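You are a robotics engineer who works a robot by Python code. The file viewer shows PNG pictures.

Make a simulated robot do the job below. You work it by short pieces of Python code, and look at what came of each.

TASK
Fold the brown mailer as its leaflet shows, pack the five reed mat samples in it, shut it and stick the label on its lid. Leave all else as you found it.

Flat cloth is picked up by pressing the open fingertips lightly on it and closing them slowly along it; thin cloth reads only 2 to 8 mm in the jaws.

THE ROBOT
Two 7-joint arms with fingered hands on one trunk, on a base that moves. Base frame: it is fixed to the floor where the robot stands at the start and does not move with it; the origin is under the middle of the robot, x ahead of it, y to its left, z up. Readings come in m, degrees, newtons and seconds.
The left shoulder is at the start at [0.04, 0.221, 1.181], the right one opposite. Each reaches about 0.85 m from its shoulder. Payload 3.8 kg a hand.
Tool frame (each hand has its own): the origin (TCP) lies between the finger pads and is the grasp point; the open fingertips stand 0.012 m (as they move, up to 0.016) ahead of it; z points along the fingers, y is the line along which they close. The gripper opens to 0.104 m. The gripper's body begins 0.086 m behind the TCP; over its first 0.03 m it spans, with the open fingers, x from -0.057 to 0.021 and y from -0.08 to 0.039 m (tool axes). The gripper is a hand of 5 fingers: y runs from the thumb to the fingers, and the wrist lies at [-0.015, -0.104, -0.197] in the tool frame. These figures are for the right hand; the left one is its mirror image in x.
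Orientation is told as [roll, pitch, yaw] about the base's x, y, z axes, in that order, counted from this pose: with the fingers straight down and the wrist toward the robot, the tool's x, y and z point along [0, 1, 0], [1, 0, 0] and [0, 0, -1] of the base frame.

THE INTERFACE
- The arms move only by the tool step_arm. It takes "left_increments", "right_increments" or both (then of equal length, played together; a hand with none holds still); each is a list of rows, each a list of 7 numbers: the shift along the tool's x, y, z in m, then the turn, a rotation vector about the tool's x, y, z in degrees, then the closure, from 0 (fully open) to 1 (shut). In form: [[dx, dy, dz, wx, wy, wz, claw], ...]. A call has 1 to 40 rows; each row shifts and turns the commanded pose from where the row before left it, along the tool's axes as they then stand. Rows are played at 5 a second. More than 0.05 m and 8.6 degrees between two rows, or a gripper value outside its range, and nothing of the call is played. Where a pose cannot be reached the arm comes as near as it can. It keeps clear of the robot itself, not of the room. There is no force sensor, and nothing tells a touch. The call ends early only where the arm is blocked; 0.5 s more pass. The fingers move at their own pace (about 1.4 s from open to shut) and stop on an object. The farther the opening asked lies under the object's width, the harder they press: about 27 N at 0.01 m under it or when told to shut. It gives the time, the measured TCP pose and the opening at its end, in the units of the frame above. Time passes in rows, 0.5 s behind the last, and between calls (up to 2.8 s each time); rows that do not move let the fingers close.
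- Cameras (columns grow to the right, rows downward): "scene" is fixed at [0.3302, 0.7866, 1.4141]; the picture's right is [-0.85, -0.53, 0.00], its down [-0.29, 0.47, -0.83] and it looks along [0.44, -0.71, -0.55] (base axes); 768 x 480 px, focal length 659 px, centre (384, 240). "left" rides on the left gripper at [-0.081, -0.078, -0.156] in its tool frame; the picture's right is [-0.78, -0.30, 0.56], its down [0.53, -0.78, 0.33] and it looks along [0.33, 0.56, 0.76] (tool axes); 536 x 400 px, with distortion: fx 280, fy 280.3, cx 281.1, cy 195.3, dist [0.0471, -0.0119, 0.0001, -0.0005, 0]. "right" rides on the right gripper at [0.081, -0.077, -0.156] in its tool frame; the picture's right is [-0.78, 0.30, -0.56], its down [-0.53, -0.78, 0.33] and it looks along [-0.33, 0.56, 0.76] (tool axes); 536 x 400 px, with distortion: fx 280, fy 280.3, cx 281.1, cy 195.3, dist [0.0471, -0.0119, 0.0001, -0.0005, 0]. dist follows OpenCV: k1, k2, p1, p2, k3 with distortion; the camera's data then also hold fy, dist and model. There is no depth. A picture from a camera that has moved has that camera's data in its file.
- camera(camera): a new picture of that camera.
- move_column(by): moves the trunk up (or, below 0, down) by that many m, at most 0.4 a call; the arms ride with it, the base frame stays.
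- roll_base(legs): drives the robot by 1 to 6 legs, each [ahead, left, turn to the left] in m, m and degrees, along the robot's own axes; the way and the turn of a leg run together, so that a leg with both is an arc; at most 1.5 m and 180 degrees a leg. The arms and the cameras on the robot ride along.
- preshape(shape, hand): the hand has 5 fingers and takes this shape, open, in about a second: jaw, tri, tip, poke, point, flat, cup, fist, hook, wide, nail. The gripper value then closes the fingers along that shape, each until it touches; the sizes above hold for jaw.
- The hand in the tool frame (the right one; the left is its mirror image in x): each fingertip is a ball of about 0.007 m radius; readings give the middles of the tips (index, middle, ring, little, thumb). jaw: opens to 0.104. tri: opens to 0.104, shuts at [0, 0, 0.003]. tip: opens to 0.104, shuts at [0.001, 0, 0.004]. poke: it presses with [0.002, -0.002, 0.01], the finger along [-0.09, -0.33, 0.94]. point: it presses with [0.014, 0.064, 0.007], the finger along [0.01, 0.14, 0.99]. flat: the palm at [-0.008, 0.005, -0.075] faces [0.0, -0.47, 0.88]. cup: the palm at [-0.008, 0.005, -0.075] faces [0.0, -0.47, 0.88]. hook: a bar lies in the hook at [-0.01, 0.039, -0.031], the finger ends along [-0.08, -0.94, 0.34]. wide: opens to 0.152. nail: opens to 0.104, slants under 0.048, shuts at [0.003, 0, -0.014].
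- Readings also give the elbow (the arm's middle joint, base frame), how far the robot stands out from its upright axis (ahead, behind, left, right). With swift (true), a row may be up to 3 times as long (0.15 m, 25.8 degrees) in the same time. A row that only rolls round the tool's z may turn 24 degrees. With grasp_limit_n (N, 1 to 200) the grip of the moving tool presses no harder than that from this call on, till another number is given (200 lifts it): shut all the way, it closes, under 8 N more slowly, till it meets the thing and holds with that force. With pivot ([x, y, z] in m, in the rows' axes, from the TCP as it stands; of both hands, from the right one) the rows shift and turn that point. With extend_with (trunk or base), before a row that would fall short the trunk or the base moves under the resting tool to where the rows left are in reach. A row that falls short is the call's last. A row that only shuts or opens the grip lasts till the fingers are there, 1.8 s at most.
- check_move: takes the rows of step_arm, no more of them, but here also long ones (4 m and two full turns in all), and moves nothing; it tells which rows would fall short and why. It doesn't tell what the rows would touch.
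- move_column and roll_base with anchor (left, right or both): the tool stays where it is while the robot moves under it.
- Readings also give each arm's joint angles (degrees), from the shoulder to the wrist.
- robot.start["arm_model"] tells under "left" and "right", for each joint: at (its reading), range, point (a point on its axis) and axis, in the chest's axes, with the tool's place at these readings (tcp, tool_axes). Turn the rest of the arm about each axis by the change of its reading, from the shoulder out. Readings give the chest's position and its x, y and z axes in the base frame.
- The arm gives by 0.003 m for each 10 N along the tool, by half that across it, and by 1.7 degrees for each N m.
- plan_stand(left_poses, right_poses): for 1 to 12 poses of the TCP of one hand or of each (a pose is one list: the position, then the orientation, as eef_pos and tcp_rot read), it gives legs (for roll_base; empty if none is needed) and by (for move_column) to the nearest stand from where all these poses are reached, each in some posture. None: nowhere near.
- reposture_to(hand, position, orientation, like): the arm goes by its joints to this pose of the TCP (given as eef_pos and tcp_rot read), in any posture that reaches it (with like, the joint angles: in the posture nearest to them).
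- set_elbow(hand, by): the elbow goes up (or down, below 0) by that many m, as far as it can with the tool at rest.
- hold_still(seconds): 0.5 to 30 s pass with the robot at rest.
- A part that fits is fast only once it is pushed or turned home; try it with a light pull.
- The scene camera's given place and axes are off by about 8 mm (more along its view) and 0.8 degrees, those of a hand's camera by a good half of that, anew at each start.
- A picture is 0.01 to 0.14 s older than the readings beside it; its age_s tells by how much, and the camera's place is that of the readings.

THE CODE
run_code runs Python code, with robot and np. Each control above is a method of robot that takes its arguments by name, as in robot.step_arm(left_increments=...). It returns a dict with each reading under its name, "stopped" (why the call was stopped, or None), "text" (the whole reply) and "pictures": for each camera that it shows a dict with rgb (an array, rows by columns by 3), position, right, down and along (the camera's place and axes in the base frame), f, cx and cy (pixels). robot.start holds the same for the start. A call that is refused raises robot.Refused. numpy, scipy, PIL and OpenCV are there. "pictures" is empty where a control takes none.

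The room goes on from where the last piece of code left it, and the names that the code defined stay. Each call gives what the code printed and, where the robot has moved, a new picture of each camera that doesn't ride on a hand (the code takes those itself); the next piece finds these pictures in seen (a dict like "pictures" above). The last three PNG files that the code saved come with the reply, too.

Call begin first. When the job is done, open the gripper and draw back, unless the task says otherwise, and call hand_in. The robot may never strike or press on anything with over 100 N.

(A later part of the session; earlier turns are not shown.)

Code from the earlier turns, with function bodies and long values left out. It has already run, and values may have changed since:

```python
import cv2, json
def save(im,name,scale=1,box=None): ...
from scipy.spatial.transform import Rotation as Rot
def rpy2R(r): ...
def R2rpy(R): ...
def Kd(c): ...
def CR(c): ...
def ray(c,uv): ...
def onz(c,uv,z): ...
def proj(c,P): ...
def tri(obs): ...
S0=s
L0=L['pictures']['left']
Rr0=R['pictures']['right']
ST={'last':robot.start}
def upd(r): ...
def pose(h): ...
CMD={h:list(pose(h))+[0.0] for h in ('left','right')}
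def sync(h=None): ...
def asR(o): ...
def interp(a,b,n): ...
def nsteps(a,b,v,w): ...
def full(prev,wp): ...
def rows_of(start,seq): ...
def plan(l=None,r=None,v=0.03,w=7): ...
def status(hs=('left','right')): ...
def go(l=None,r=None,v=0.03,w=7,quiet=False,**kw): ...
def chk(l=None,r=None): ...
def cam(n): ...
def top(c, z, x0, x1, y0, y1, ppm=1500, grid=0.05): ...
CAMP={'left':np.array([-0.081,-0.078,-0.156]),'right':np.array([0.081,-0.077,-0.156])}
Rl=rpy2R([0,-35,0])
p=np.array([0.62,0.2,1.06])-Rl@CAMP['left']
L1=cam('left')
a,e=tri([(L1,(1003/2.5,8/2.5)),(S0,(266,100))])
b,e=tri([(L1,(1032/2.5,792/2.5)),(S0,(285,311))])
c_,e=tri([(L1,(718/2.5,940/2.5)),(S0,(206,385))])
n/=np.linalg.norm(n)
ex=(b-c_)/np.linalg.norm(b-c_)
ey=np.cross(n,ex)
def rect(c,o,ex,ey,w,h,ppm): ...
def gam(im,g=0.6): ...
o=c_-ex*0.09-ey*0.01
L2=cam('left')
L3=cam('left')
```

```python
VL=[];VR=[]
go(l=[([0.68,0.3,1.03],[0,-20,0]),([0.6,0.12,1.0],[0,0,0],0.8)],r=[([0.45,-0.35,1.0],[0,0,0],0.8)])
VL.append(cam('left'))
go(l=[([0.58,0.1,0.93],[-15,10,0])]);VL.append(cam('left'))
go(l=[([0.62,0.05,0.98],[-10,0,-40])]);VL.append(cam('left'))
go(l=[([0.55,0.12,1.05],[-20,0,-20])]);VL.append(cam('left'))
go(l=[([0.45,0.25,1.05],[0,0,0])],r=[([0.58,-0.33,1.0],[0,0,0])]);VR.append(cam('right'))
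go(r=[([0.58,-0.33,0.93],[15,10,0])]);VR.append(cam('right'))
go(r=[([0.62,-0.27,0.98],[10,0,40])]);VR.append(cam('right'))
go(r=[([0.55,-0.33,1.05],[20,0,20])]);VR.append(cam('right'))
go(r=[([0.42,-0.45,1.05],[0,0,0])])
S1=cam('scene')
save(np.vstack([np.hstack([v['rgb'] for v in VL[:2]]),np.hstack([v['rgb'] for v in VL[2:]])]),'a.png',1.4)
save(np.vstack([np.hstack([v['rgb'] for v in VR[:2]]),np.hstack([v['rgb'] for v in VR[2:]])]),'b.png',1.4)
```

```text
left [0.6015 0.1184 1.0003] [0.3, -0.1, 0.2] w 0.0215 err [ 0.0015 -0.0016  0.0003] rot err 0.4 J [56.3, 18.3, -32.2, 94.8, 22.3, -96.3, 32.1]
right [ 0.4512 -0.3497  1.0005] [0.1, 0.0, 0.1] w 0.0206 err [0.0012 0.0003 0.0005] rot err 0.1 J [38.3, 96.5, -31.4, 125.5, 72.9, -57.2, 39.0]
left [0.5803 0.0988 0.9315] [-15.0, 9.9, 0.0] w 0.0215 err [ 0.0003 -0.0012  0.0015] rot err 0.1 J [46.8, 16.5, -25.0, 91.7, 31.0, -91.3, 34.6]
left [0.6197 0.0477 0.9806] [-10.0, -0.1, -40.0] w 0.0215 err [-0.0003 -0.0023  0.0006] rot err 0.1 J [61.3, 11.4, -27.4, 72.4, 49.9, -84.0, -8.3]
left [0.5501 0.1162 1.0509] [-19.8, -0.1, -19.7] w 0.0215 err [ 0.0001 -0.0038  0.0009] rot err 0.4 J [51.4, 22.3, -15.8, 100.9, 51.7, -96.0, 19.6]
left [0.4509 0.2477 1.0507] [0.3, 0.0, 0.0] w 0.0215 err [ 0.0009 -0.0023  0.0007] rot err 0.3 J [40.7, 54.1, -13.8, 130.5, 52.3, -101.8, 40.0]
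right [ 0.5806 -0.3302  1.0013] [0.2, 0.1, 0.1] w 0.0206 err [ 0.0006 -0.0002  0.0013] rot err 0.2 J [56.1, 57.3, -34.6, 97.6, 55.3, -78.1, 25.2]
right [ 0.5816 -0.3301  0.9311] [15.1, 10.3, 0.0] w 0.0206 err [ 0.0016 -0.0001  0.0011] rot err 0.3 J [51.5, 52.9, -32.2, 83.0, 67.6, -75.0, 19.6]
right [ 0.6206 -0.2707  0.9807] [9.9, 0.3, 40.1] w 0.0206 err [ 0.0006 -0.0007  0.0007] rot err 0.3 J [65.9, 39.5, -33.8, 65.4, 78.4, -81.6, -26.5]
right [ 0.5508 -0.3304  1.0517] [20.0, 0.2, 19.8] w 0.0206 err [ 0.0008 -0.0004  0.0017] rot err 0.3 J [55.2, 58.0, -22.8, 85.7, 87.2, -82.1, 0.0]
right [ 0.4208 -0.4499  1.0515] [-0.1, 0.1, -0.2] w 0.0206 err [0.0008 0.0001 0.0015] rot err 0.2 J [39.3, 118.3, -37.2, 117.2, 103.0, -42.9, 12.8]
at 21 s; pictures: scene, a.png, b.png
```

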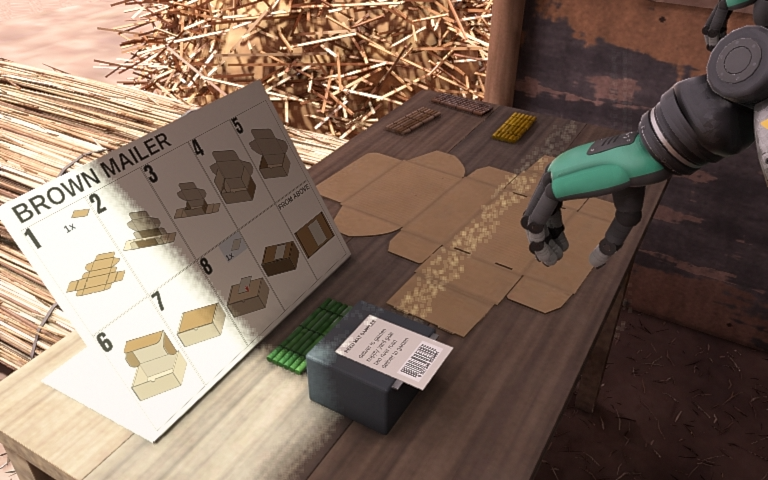

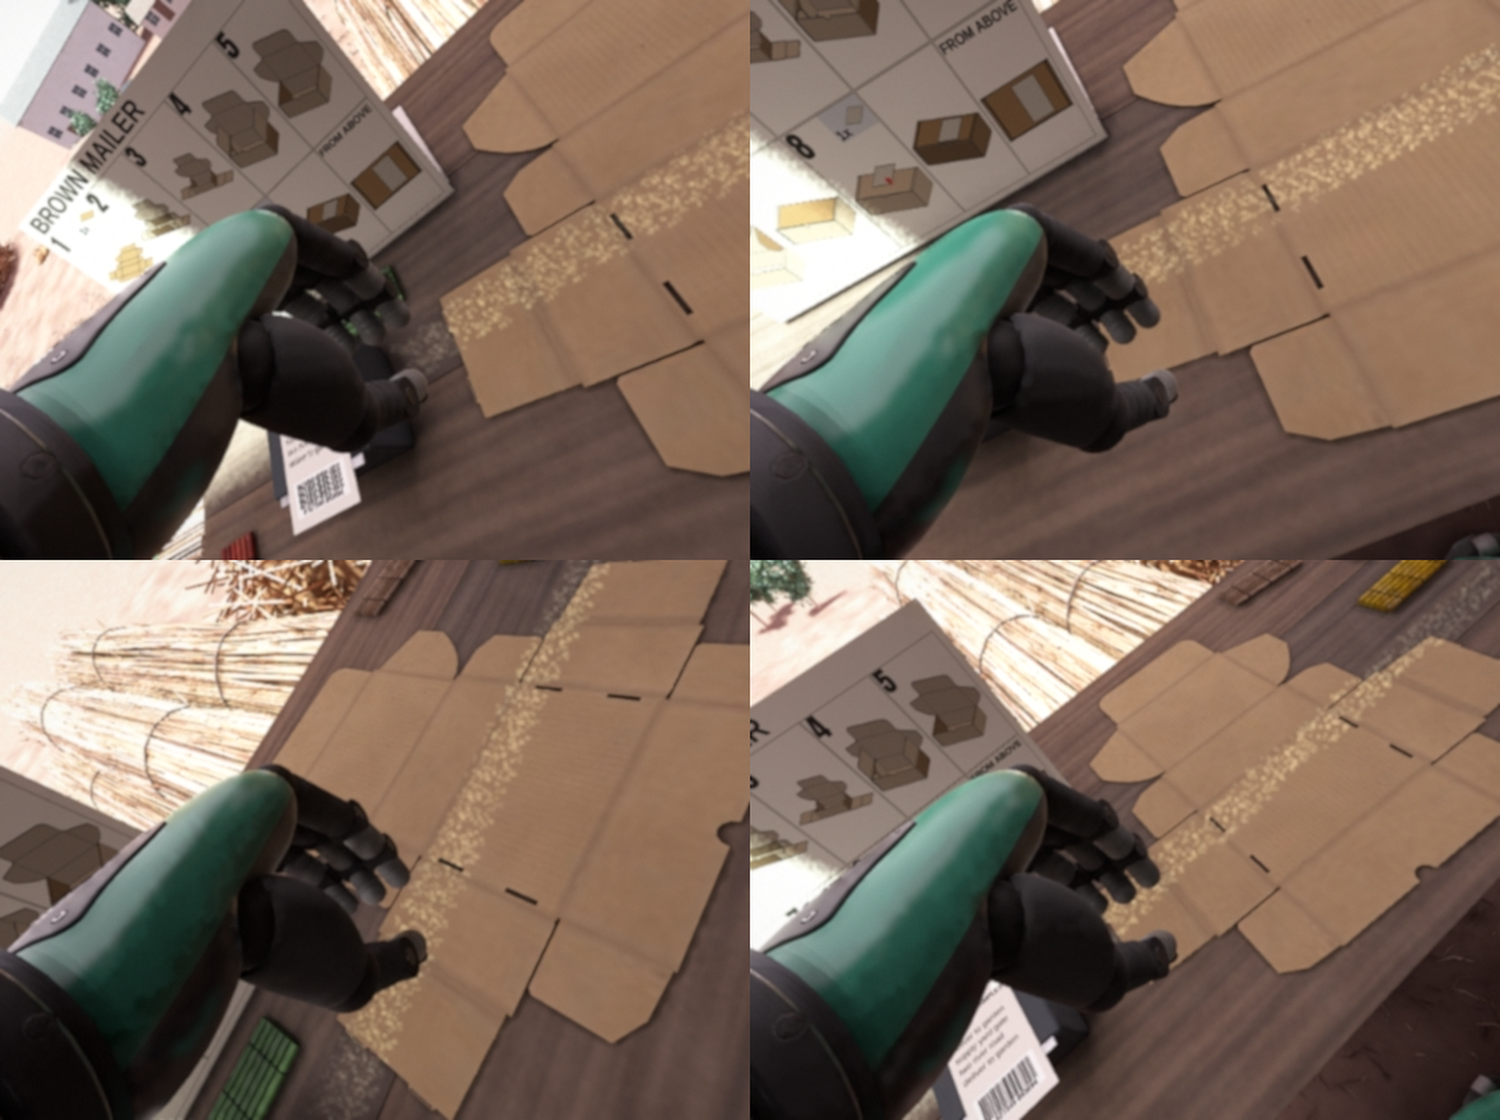

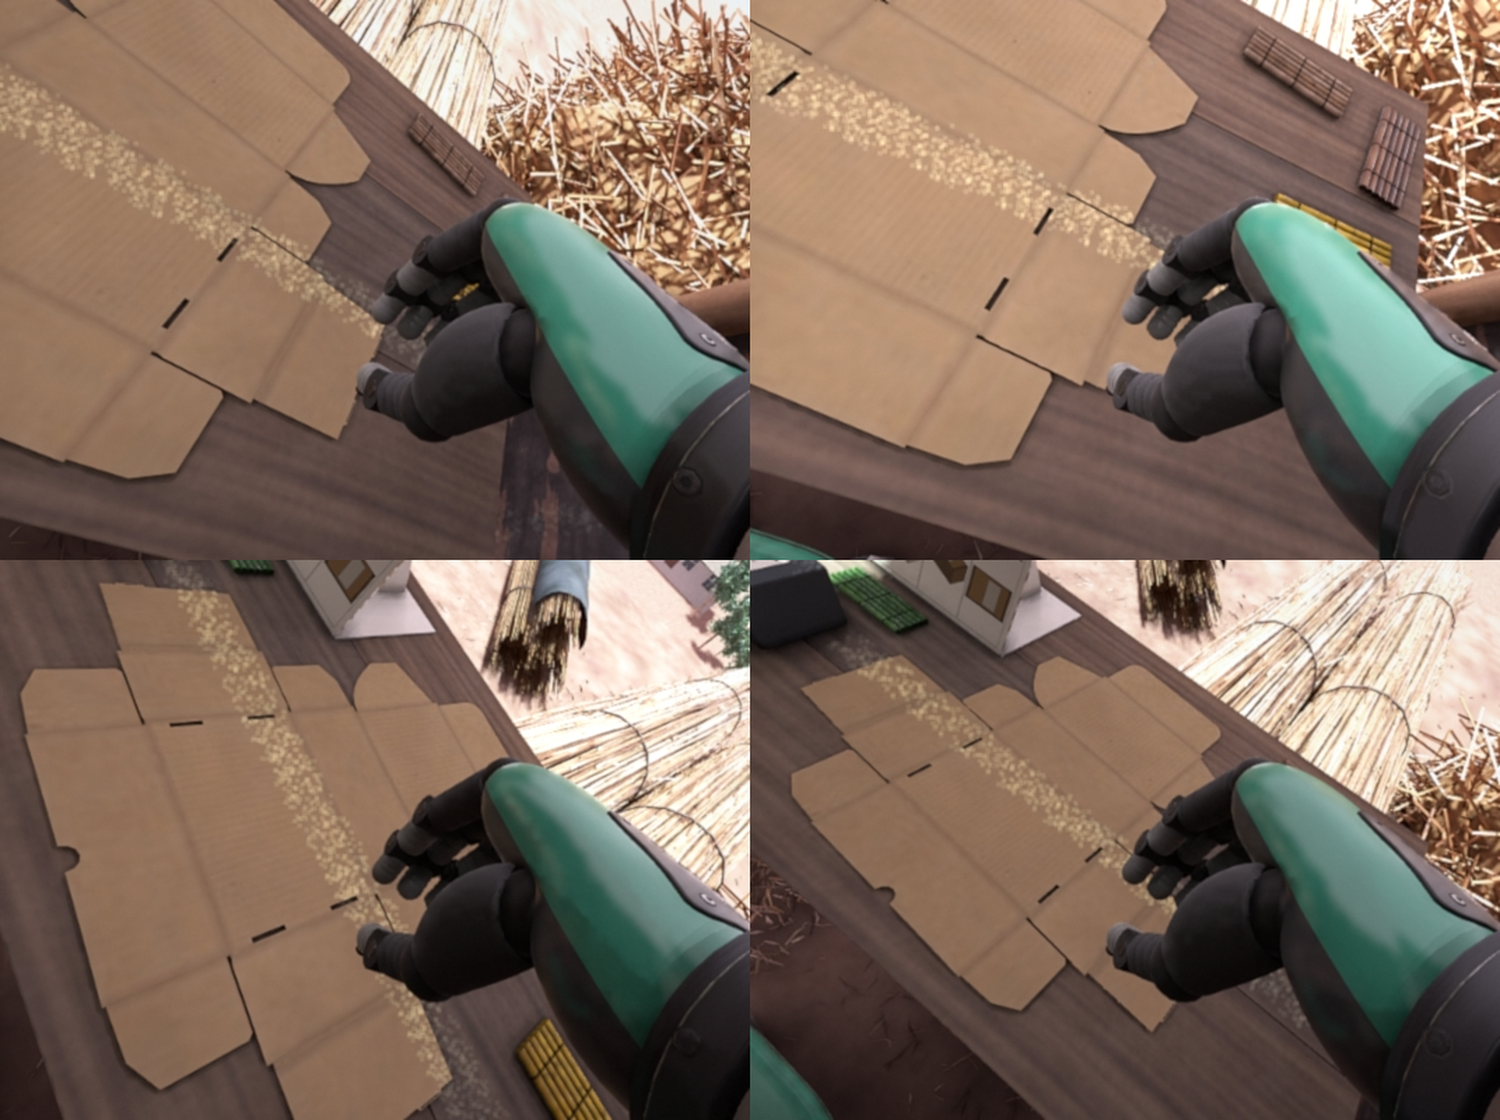

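```python
from scipy.optimize import least_squares
views=[('left',v) for v in VL+[L0]]+[('right',v) for v in VR+[Rr0]]+[('scene',S0)]
ref=VR[3]
im=top(ref,0.80,0.45,1.05,-0.45,0.2,2000,0.05);save(im,'a.png')
```

```text
at 21 s; pictures: a.png
```

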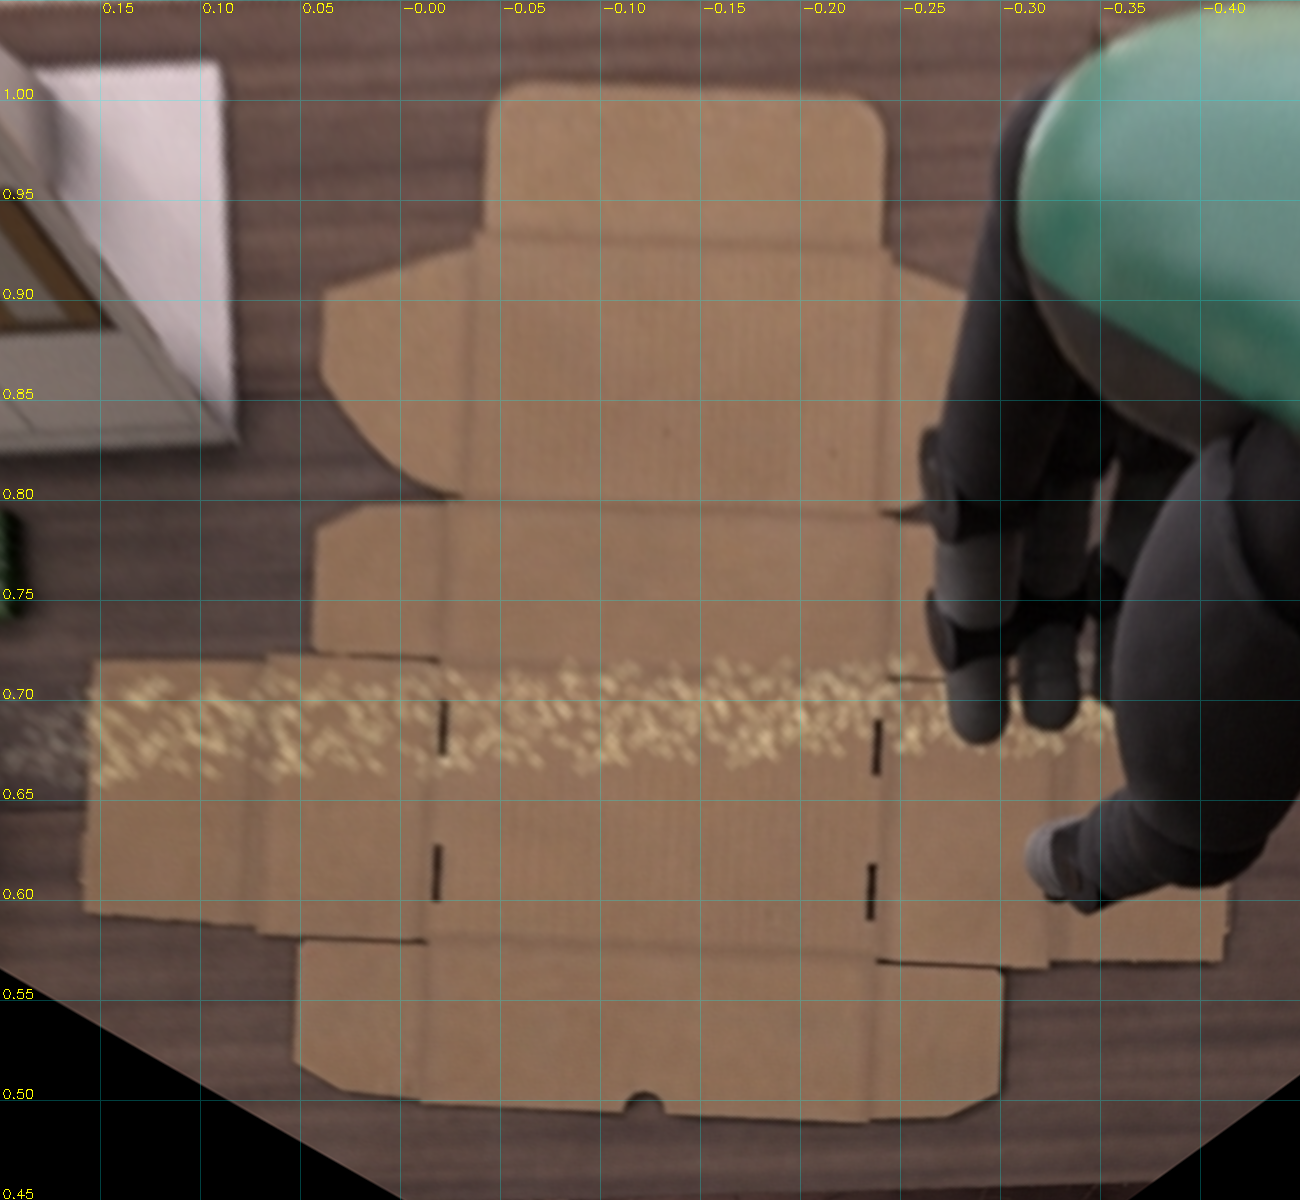

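```python
def px2(u,v): return np.array([1.05-v/2000,0.2-u/2000,0.8])
pts={'sLf':px2(437,873),'sLb':px2(444,728),'sRf':px2(871,892),'sRb':px2(877,747),'notch':px2(644,1097),
'cFL':px2(426,942),'cFR':px2(878,962),'earFL1':px2(296,1063),'earFL2':px2(300,941),'earFR1':px2(1000,1093),'earFR2':px2(1003,968),
'wLf':px2(86,911),'wRf':px2(1222,962),'stLf':px2(257,932),'stRf':px2(1048,966),'earBL1':px2(317,533),'earBL2':px2(314,650),'dustL1':px2(325,292),'dustL2':px2(323,378),
'lidL':px2(484,235),'lidR':px2(886,250),'tuckL':px2(497,97),'tuckR':px2(872,108),'gapL':px2(455,498),'gapR':px2(890,512),'wLb':px2(95,662),
'dustR1':np.array([0.888,-0.316,.8]),'dustR2':np.array([0.845,-0.315,.8]),'earBR1':np.array([0.77,-0.31,.8])}
def patch(c,P,h,ppm=2000):
    n=int(h*ppm);g=(np.arange(-n,n+1))/ppm
    X,Y=np.meshgrid(P[0]-g,P[1]-g,indexing='ij')
    uv=proj(c,np.stack([X,Y,np.full_like(X,P[2])],-1).reshape(-1,3)).reshape(X.shape+(2,)).astype(np.float32)
    H,W=c['rgb'].shape[:2]
    if uv.min()<0 or uv[...,0].max()>W-1 or uv[...,1].max()>H-1: return None
    return cv2.remap(c['rgb'],uv[...,0],uv[...,1],cv2.INTER_CUBIC)[...,0].astype(np.float32)
obs=[]
for k,P in pts.items():
    rv=VR[0] if k in('dustR1','dustR2','earBR1') else VR[3]
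    T=patch(rv,P,0.016)
    for i,(h,c) in enumerate(views):
        if ((P-c['position'])@c['along'])<0.05: continue
        I=patch(c,P,0.034 if h!='scene' else 0.05)
        if I is None: continue
        m=cv2.matchTemplate(I,T,cv2.TM_CCOEFF_NORMED);_,mx,_,loc=cv2.minMaxLoc(m)
        if mx>0.8:
            n0=(m.shape[0]-1)/2
            Q=P+np.array([-(loc[1]-n0)/2000,-(loc[0]-n0)/2000,0])
            obs.append((k,i,proj(c,Q)))
names=[k for k in pts if sum(o[0]==k for o in obs)>=3];obs=[o for o in obs if o[0] in names];print(len(obs),len(names))
def corr(c,x):
    d=dict(c);M=CR(c);d['position']=np.array(c['position'])+M.T@x[:3]
    M2=Rot.from_rotvec(x[3:]).as_matrix()@M
    d['right'],d['down'],d['along']=M2;return d
HI={'left':0,'right':1,'scene':2}
def res(x):
    cs=[corr(c,x[HI[h]*6:HI[h]*6+6]) for h,c in views];P=x[18:].reshape(-1,3)
    r=[proj(cs[i],P[names.index(k)])-uv for k,i,uv in obs]
    pr=x[:18]/np.array([.004,.004,.005,.008,.008,.008]*2+[.008,.008,.012,.014,.014,.014])*0.5
    return np.r_[np.ravel(r),pr]
x0=np.r_[np.zeros(18),np.ravel([pts[k] for k in names])]
sol=least_squares(res,x0,loss='soft_l1',f_scale=0.7,x_scale=0.01)
x=sol.x;print(x[:18].reshape(3,6));r=res(x)[:-18].reshape(-1,2);print(np.median(np.linalg.norm(r,axis=1)),np.sum(np.linalg.norm(r,axis=1)>2))
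PB=dict(zip(names,x[18:].reshape(-1,3)))
for k in names: print(k,PB[k],sum(o[0]==k for o in obs))
CAL={h:x[HI[h]*6:HI[h]*6+6].copy() for h in HI}
```

```text
184 29
[[-0.0014 -0.0051 -0.0053  0.0093  0.0054 -0.0021]
 [ 0.0086  0.0032 -0.0046 -0.0093  0.0082 -0.0026]
 [-0.0002 -0.0016  0.001   0.0064  0.0054  0.0023]]
0.3650529513658942 6
sLf [ 0.6151 -0.0181  0.8043] 8
sLb [ 0.6877 -0.0216  0.8043] 8
sRf [ 0.6059 -0.2381  0.8038] 7
sRb [ 0.6791 -0.2407  0.8042] 8
notch [ 0.5021 -0.1238  0.8031] 4
cFL [ 0.5801 -0.0125  0.8039] 8
cFR [ 0.5709 -0.2416  0.8026] 8
earFL1 [0.5185 0.0532 0.804 ] 4
earFL2 [0.5802 0.0512 0.8044] 8
earFR1 [ 0.5045 -0.3035  0.805 ] 5
earFR2 [ 0.568  -0.3048  0.8027] 5
wLf [0.5952 0.1604 0.8049] 4
wRf [ 0.571  -0.4153  0.803 ] 3
stLf [0.5849 0.0738 0.8041] 8
stRf [ 0.5691 -0.3276  0.8029] 4
earBL1 [0.7867 0.0432 0.8054] 7
earBL2 [0.7277 0.0447 0.805 ] 7
dustL1 [0.909  0.0397 0.805 ] 7
dustL2 [0.864  0.04   0.8058] 7
lidL [ 0.9373 -0.0413  0.8052] 6
lidR [ 0.9298 -0.244   0.8054] 7
tuckL [ 1.0042 -0.048   0.8063] 5
tuckR [ 1.0013 -0.2369  0.8057] 6
gapL [ 0.8052 -0.026   0.8041] 7
gapR [ 0.7979 -0.2466  0.8043] 7
wLb [0.7208 0.1555 0.8055] 6
dustR1 [ 0.8882 -0.316   0.8057] 7
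dustR2 [ 0.846  -0.3162  0.8048] 6
earBR1 [ 0.7711 -0.3118  0.8044] 7
at 21 s; pictures: none, as the robot has not moved
```

```python
def cam(n):
    return corr(robot.camera(camera=n)['pictures'][n],CAL[n])
ctr=(PB['sLf']+PB['sLb']+PB['sRf']+PB['sRb'])/4
d=(PB['sLf']+PB['sLb']-PB['sRf']-PB['sRb']);yaw=np.degrees(np.arctan2(-d[0],d[1]));print(ctr,yaw)
Rz=lambda a:Rot.from_euler('z',a,degrees=True).as_matrix()
Ry=lambda a:Rot.from_euler('y',a,degrees=True).as_matrix()
Rx=lambda a:Rot.from_euler('x',a,degrees=True).as_matrix()
for k in names: print(k,np.round((PB[k]-ctr)@Rz(yaw)*1000,1))
def rectb(c,ctr,yaw,u0,u1,v0,v1,ppm):
    ex=Rz(yaw)[:,0];ey=Rz(yaw)[:,1]
    im=rect(c,ctr+ex*u0+ey*v1,-ey,ex,v1-v0,u1-u0,ppm)
    for g in np.arange(np.ceil(u0*100),u1*100): 
        yy=int((u1-g/100)*ppm);cv2.line(im,(0,yy),(12,yy),(255,255,0),1);cv2.putText(im,'%d'%g,(14,yy+4),0,0.4,(255,255,0),1)
    for g in np.arange(np.ceil(v0*100),v1*100):
        xx=int((v1-g/100)*ppm);cv2.line(im,(xx,0),(xx,12),(255,255,0),1);cv2.putText(im,'%d'%g,(xx-8,24),0,0.4,(255,255,0),1)
    return im
save(rectb(corr(VL[0],CAL['left']),ctr,yaw,-0.17,0.17,0.05,0.31,4000),'a.png')
save(rectb(corr(VR[0],CAL['right']),ctr,yaw,-0.17,0.17,-0.31,-0.05,4000),'b.png')
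save(rectb(corr(VR[1],CAL['right']),ctr,yaw,0.05,0.38,-0.22,0.05,4000),'c.png')
```

```text
[ 0.6469 -0.1296  0.8041] -2.310394594037332
sLf [-36.3 110.1   0.2]
sLb [ 36.3 109.5   0.1]
sRf [ -36.6 -110.    -0.4]
sRb [  36.6 -109.7    0. ]
notch [-145.   -0.   -1.]
cFL [-71.5 114.3  -0.2]
cFR [ -71.5 -114.9   -1.5]
earFL1 [-135.7  177.5   -0.2]
earFL2 [-74.  178.    0.3]
earFR1 [-135.4 -179.5    0.9]
earFR2 [ -71.8 -178.2   -1.4]
wLf [-63.4 287.7   0.8]
wRf [ -64.3 -288.5   -1.1]
stLf [-70.2 200.8  -0. ]
stRf [ -69.9 -200.9   -1.3]
earBL1 [132.7 178.3   1.3]
earBL2 [ 73.7 177.4   0.9]
dustL1 [255.  179.8   0.8]
dustL2 [210.  178.2   1.7]
lidL [286.5 100.    1.1]
lidR [ 287.2 -102.9    1.2]
tuckL [353.7  95.9   2.2]
tuckR [358.4 -92.9   1.5]
gapL [153.9 109.9   0. ]
gapR [ 155.5 -110.7    0.2]
wLb [ 62.3 287.9   1.3]
dustR1 [ 248.5 -176.5    1.6]
dustR2 [ 206.4 -178.4    0.6]
earBR1 [ 131.4 -177.     0.3]
at 21 s; pictures: a.png, b.png, c.png
```

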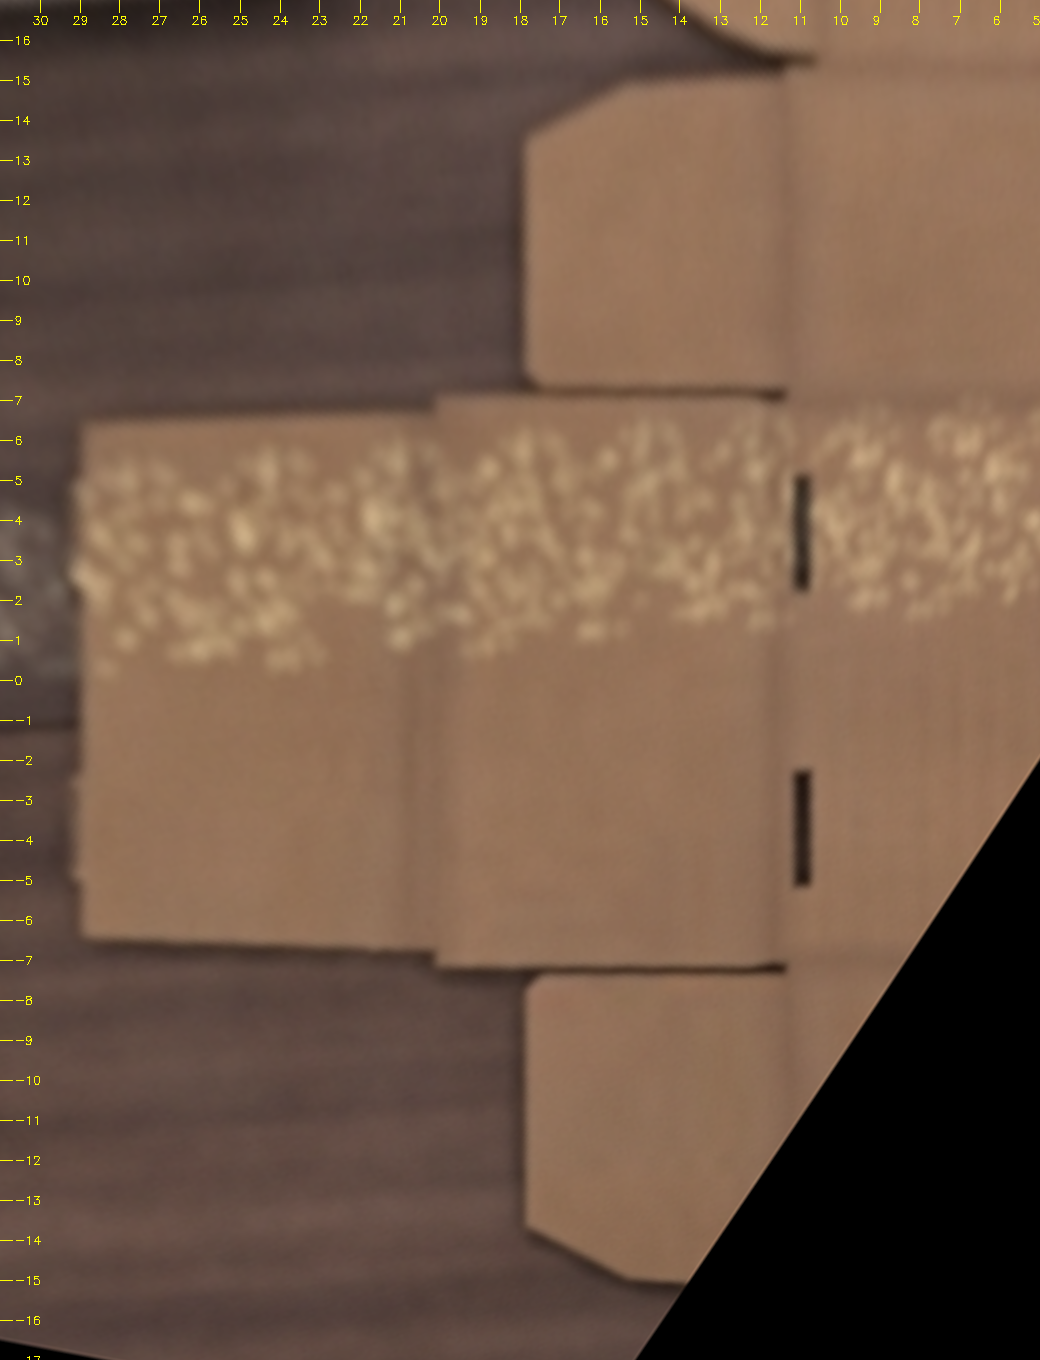

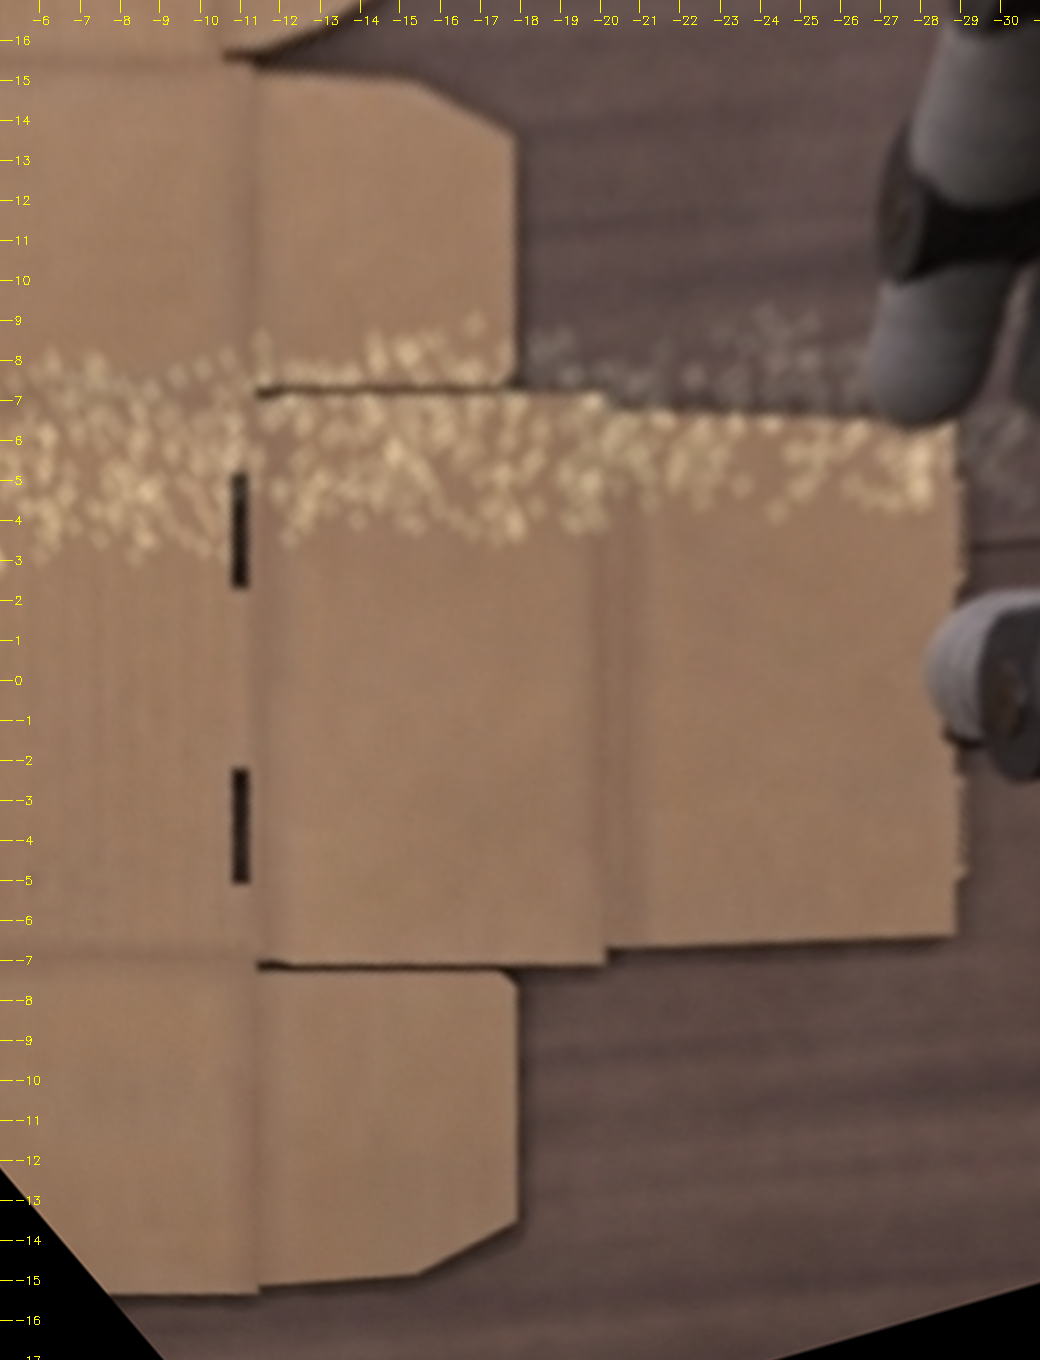

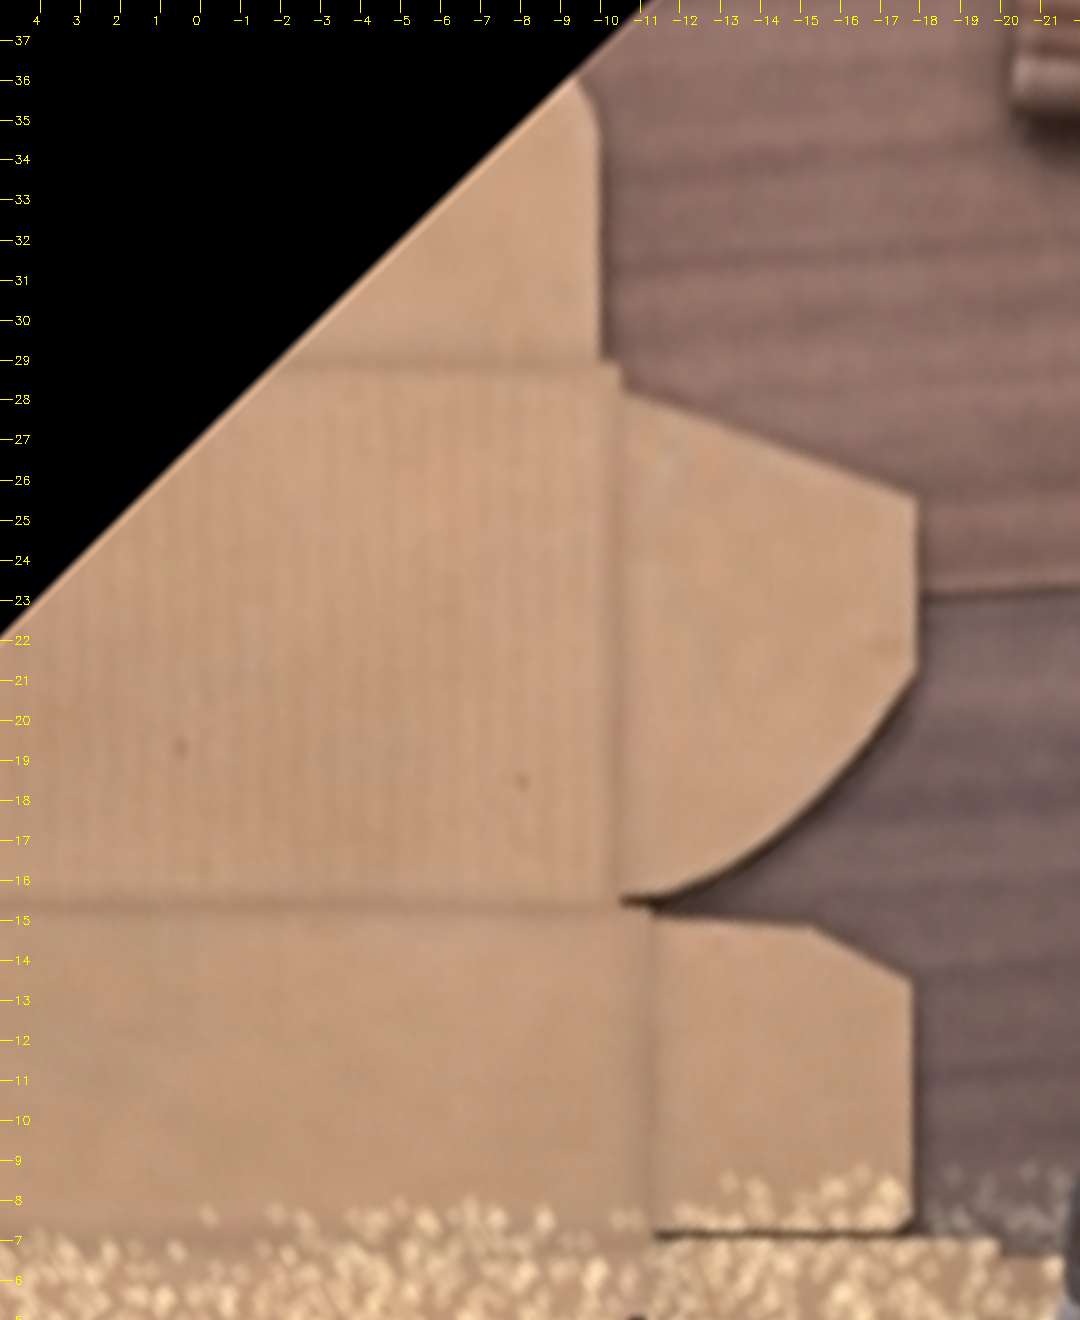

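```python
Rc=corr(Rr0,CAL['right']);Lc=corr(L0,CAL['left']);S0c=corr(S0,CAL['scene'])
print('wall',onz(Rc,[(617/2,680/2),(600/2,790/2)],0))
print('foot',onz(Rc,[(425/2,605/2),(540/2,590/2)],0.03))
print('edge',onz(Rc,[(5/2,246/2),(560/2,537/2)],0.801),onz(Lc,[(1060/2,467/2),(680/2,657/2),(450/2,778/2)],0.801),onz(S0c,[(533,478),(683,145)],0.801))
# look at the robot itself and at the hand shapes
go(l=[([0.48,0.12,1.0],[0,0,0],0)],r=[([0.55,-0.2,1.02],[0,0,0],0)])
ims=[]
for sh in ['jaw','poke','point','flat','hook','nail']:
    r_=upd(robot.preshape(shape=sh,hand='left'));print(sh,r_['left_fingertips'],r_['left_grip_width'])
    c=cam('scene');u=proj(c,pose('left')[0]).astype(int)
    ims.append(c['rgb'][u[1]-130:u[1]+50,u[0]-90:u[0]+130])
save(np.vstack([np.hstack(ims[:3]),np.hstack(ims[3:])]),'a.png',2.3)
```

```text
wall [[ 0.5617 -1.0686  0.    ]
 [ 0.3546 -1.0873  0.    ]]
foot [[ 0.5212 -0.5579  0.03  ]
 [ 0.6497 -0.7882  0.03  ]]
edge [[ 0.4468 -0.0206  0.801 ]
 [ 0.4582 -0.3813  0.801 ]] [[ 0.4479 -0.0644  0.801 ]
 [ 0.4382  0.1312  0.801 ]
 [ 0.4295  0.3098  0.801 ]] [[ 0.4322  0.3208  0.801 ]
 [ 0.4676 -0.6209  0.801 ]]
left [0.4812 0.1183 1.0013] [0.3, 0.0, 0.0] w 0.0968 err [ 0.0012 -0.0017  0.0013] rot err 0.3 J [51.3, 34.4, -38.7, 123.5, 32.7, -104.8, 49.9]
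right [ 0.5527 -0.2017  1.0215] [-0.2, 0.0, -0.2] w 0.0975 err [ 0.0027 -0.0017  0.0015] rot err 0.3 J [-35.5, 136.3, 37.1, 109.1, 82.4, -45.2, 64.7]
jaw [[-0.0069, 0.0579, 0.0029], [0.0111, 0.0595, 0.0031], [0.0279, 0.0584, 0.0017], [0.0434, 0.0575, -0.0189], [-0.0016, -0.0588, 0.0011]] 0.0968
poke [[-0.0023, 0.0051, 0.004], [0.0091, -0.0039, -0.0438], [0.0254, -0.0069, -0.0506], [0.0394, -0.008, -0.0557], [-0.0101, 0.002, -0.039]] 0.0001
point [[-0.0138, 0.0659, -0.0013], [0.0092, -0.0079, -0.0526], [0.025, -0.0099, -0.0598], [0.038, -0.0108, -0.062], [-0.0184, 0.0338, -0.0275]] 0.0001
flat [[-0.011, 0.0938, -0.0205], [0.0094, 0.1017, -0.0164], [0.0326, 0.0929, -0.0187], [0.0548, 0.0675, -0.0292], [-0.0421, 0.0563, -0.0477]] 0.0001
hook [[-0.0085, 0.0326, -0.0164], [0.0097, 0.0381, -0.0094], [0.0283, 0.0357, -0.0135], [0.0478, 0.0258, -0.0279], [-0.0475, 0.0508, -0.0421]] 0.04
nail [[0.0005, 0.0581, 0.0035], [0.0089, -0.0034, -0.0451], [0.0254, -0.0057, -0.0535], [0.0373, -0.0088, -0.0587], [-0.0067, -0.0556, 0.0036]] 0.0937
at 35 s; pictures: scene, a.png
```

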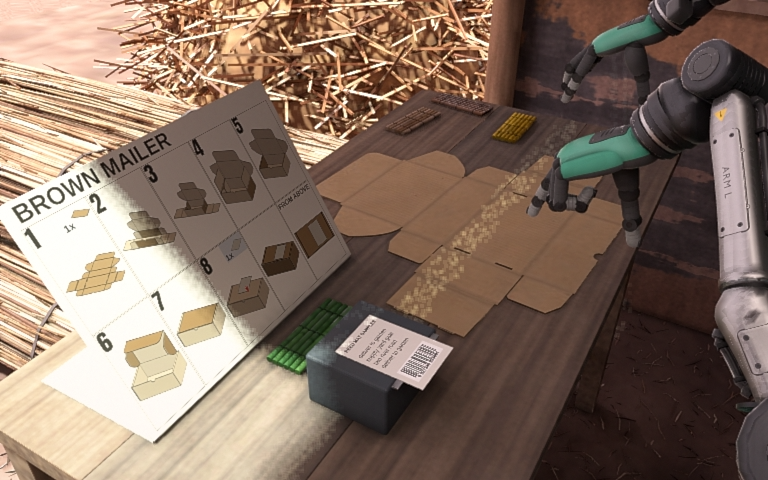

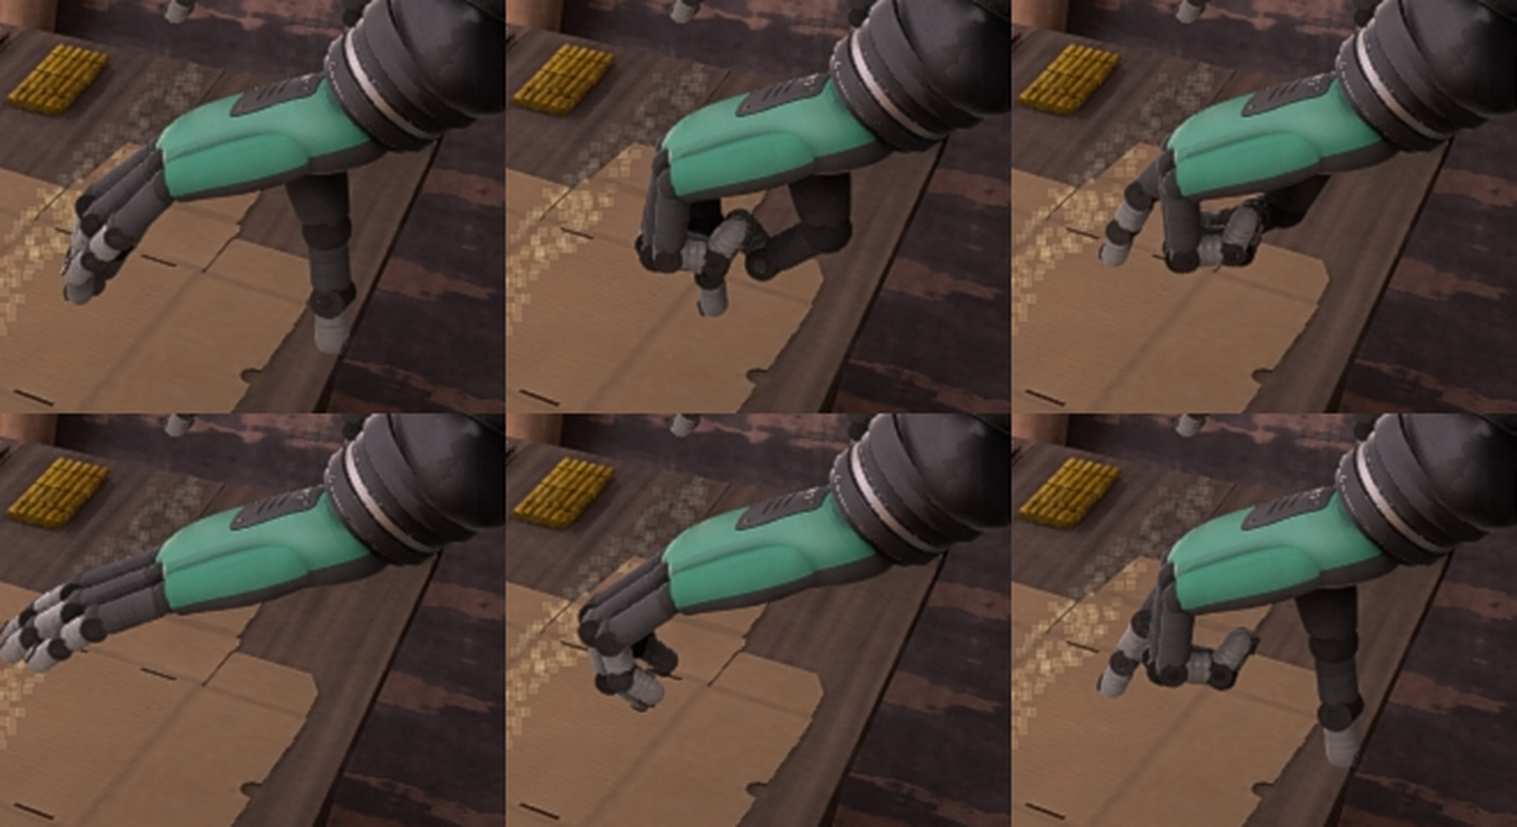

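```python
r_=upd(robot.roll_base(legs=[[0.0,-0.12,0]]));print(r_['stopped'],r_['robot x, y, heading']);sync()
def repo(h,p,o,like=None):
    kw=dict(hand=h,position=[float(a) for a in p],orientation=[float(a) for a in R2rpy(asR(o))])
    if like is not None: kw['like']=[float(a) for a in like]
    r_=upd(robot.reposture_to(**kw));CMD[h][0]=np.array(p,float);CMD[h][1]=asR(o)
    if r_['stopped']: print('STOPPED',r_['stopped']);sync(h)
    status([h])
def shape(h,sh):
    r_=upd(robot.preshape(shape=sh,hand=h));CMD[h][2]=0.0;return r_
repo('right',[0.52,-0.30,1.02],[0,0,0],[50,35,-30,115,35,-100,45])
go(l=[([0.58,-0.08,1.0],[0,0,0],0.55)])
go(r=[([0.62,-0.27,0.92],[0,0,0],0)])
ims=[]
for g in [0.5,0.7,0.85,1.0]:
    go(l=[(None,None,g)],quiet=True);print(g,ST['last']['left_fingertips'],ST['last']['left_grip_width'])
    c=cam('right');print(proj(c,pose('left')[0]));ims.append(c['rgb'])
save(np.vstack([np.hstack(ims[:2]),np.hstack(ims[2:])]),'a.png',1.4)
```

```text
None [-0.0013, -0.1211, -0.2]
right [ 0.5197 -0.3011  1.0191] [-0.1, -0.1, 0.1] w 0.0975 err [-0.0003 -0.0011 -0.0009] rot err 0.2 J [55.5, 43.0, -35.9, 116.5, 42.0, -97.1, 43.7]
left [ 0.5793 -0.0793  0.9995] [0.0, 0.2, -0.1] w 0.0511 err [-0.0007  0.0007 -0.0005] rot err 0.2 J [63.7, 16.5, -46.4, 94.3, 26.4, -97.0, 45.9]
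right [ 0.6191 -0.2705  0.9206] [-0.1, -0.1, 0.2] w 0.0975 err [-0.0009 -0.0005  0.0006] rot err 0.2 J [56.7, 29.8, -44.9, 89.4, 31.0, -79.5, 37.9]
0.5 [[0.0005, 0.0335, -0.0119], [0.0091, -0.003, -0.0474], [0.0247, -0.0071, -0.0554], [0.0367, -0.0079, -0.0622], [0.0002, -0.034, -0.0124]] 0.0512
[-132.6886  -17.8838]
0.7 [[-0.002, 0.0233, -0.0125], [0.0091, -0.003, -0.0474], [0.025, -0.0074, -0.0556], [0.0357, -0.0082, -0.0621], [-0.0022, -0.0238, -0.0138]] 0.0308
[-132.6481  -17.8898]
0.85 [[-0.0028, 0.0137, -0.0138], [0.0085, -0.0034, -0.0479], [0.0254, -0.0081, -0.0564], [0.0357, -0.0082, -0.0621], [-0.0018, -0.0162, -0.0148]] 0.015
[-132.6886  -17.8838]
1.0 [[-0.0043, 0.0044, -0.0129], [0.009, -0.0043, -0.0468], [0.0244, -0.0064, -0.055], [0.0366, -0.008, -0.0606], [-0.0013, -0.0072, -0.0148]] 0.0004
[-133.0527  -18.0888]
at 55 s; pictures: scene, a.png
```

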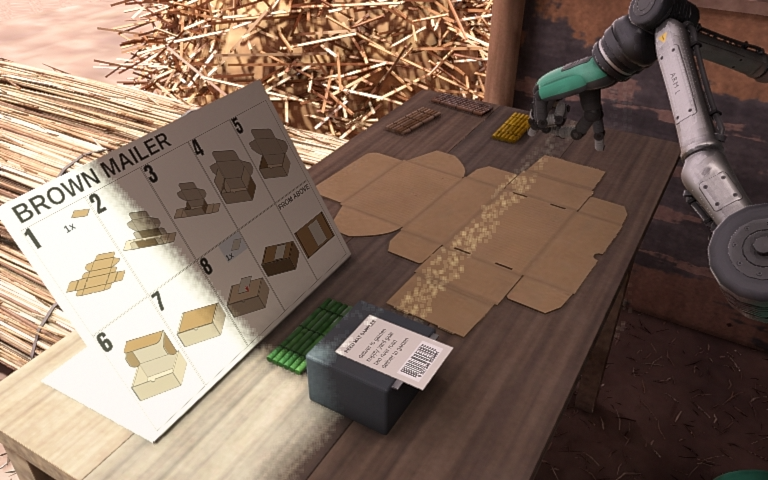

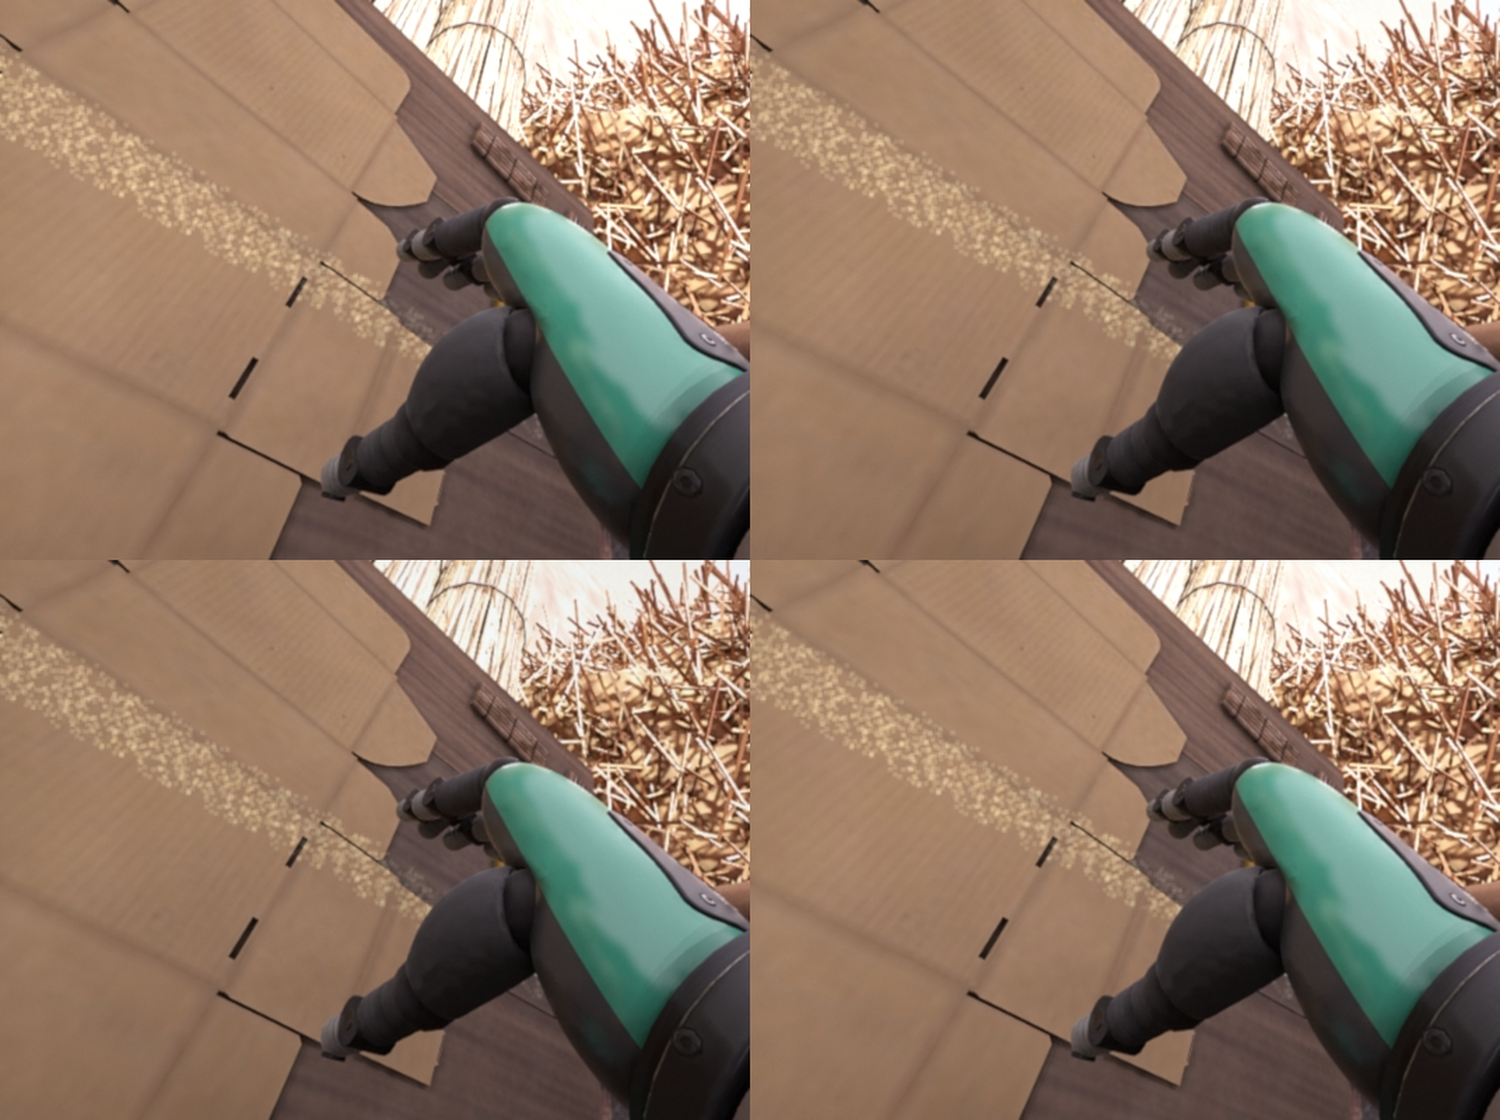

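```python
ims=[]
for g in [1.0,0.75,0.5,0.2]:
    go(l=[(None,None,g)],quiet=True);print(g,ST['last']['left_fingertips'],ST['last']['left_grip_width'])
    c=cam('left');ims.append(gam(c['rgb'][150:350,170:370],0.7))
save(np.vstack([np.hstack(ims[:2]),np.hstack(ims[2:])]),'a.png',3.2)
```

```text
1.0 [[-0.0031, 0.0026, -0.0134], [0.0091, -0.0027, -0.0576], [0.024, -0.005, -0.0646], [0.0367, -0.0062, -0.07], [-0.002, -0.006, -0.0152]] 0.0004
0.75 [[-0.0027, 0.0198, -0.0146], [0.0083, -0.0024, -0.0466], [0.0249, -0.0072, -0.0553], [0.036, -0.0082, -0.0627], [-0.0017, -0.021, -0.0147]] 0.0263
0.5 [[-0.0001, 0.0328, -0.0106], [0.0083, -0.0024, -0.0466], [0.0249, -0.0072, -0.0553], [0.0367, -0.0083, -0.062], [0.0007, -0.0344, -0.0118]] 0.052
0.2 [[0.0, 0.0492, 0.0042], [0.0083, -0.0024, -0.0466], [0.0249, -0.0072, -0.0553], [0.0367, -0.0083, -0.062], [0.0001, -0.0498, 0.0039]] 0.082
at 63 s; pictures: scene, a.png
```

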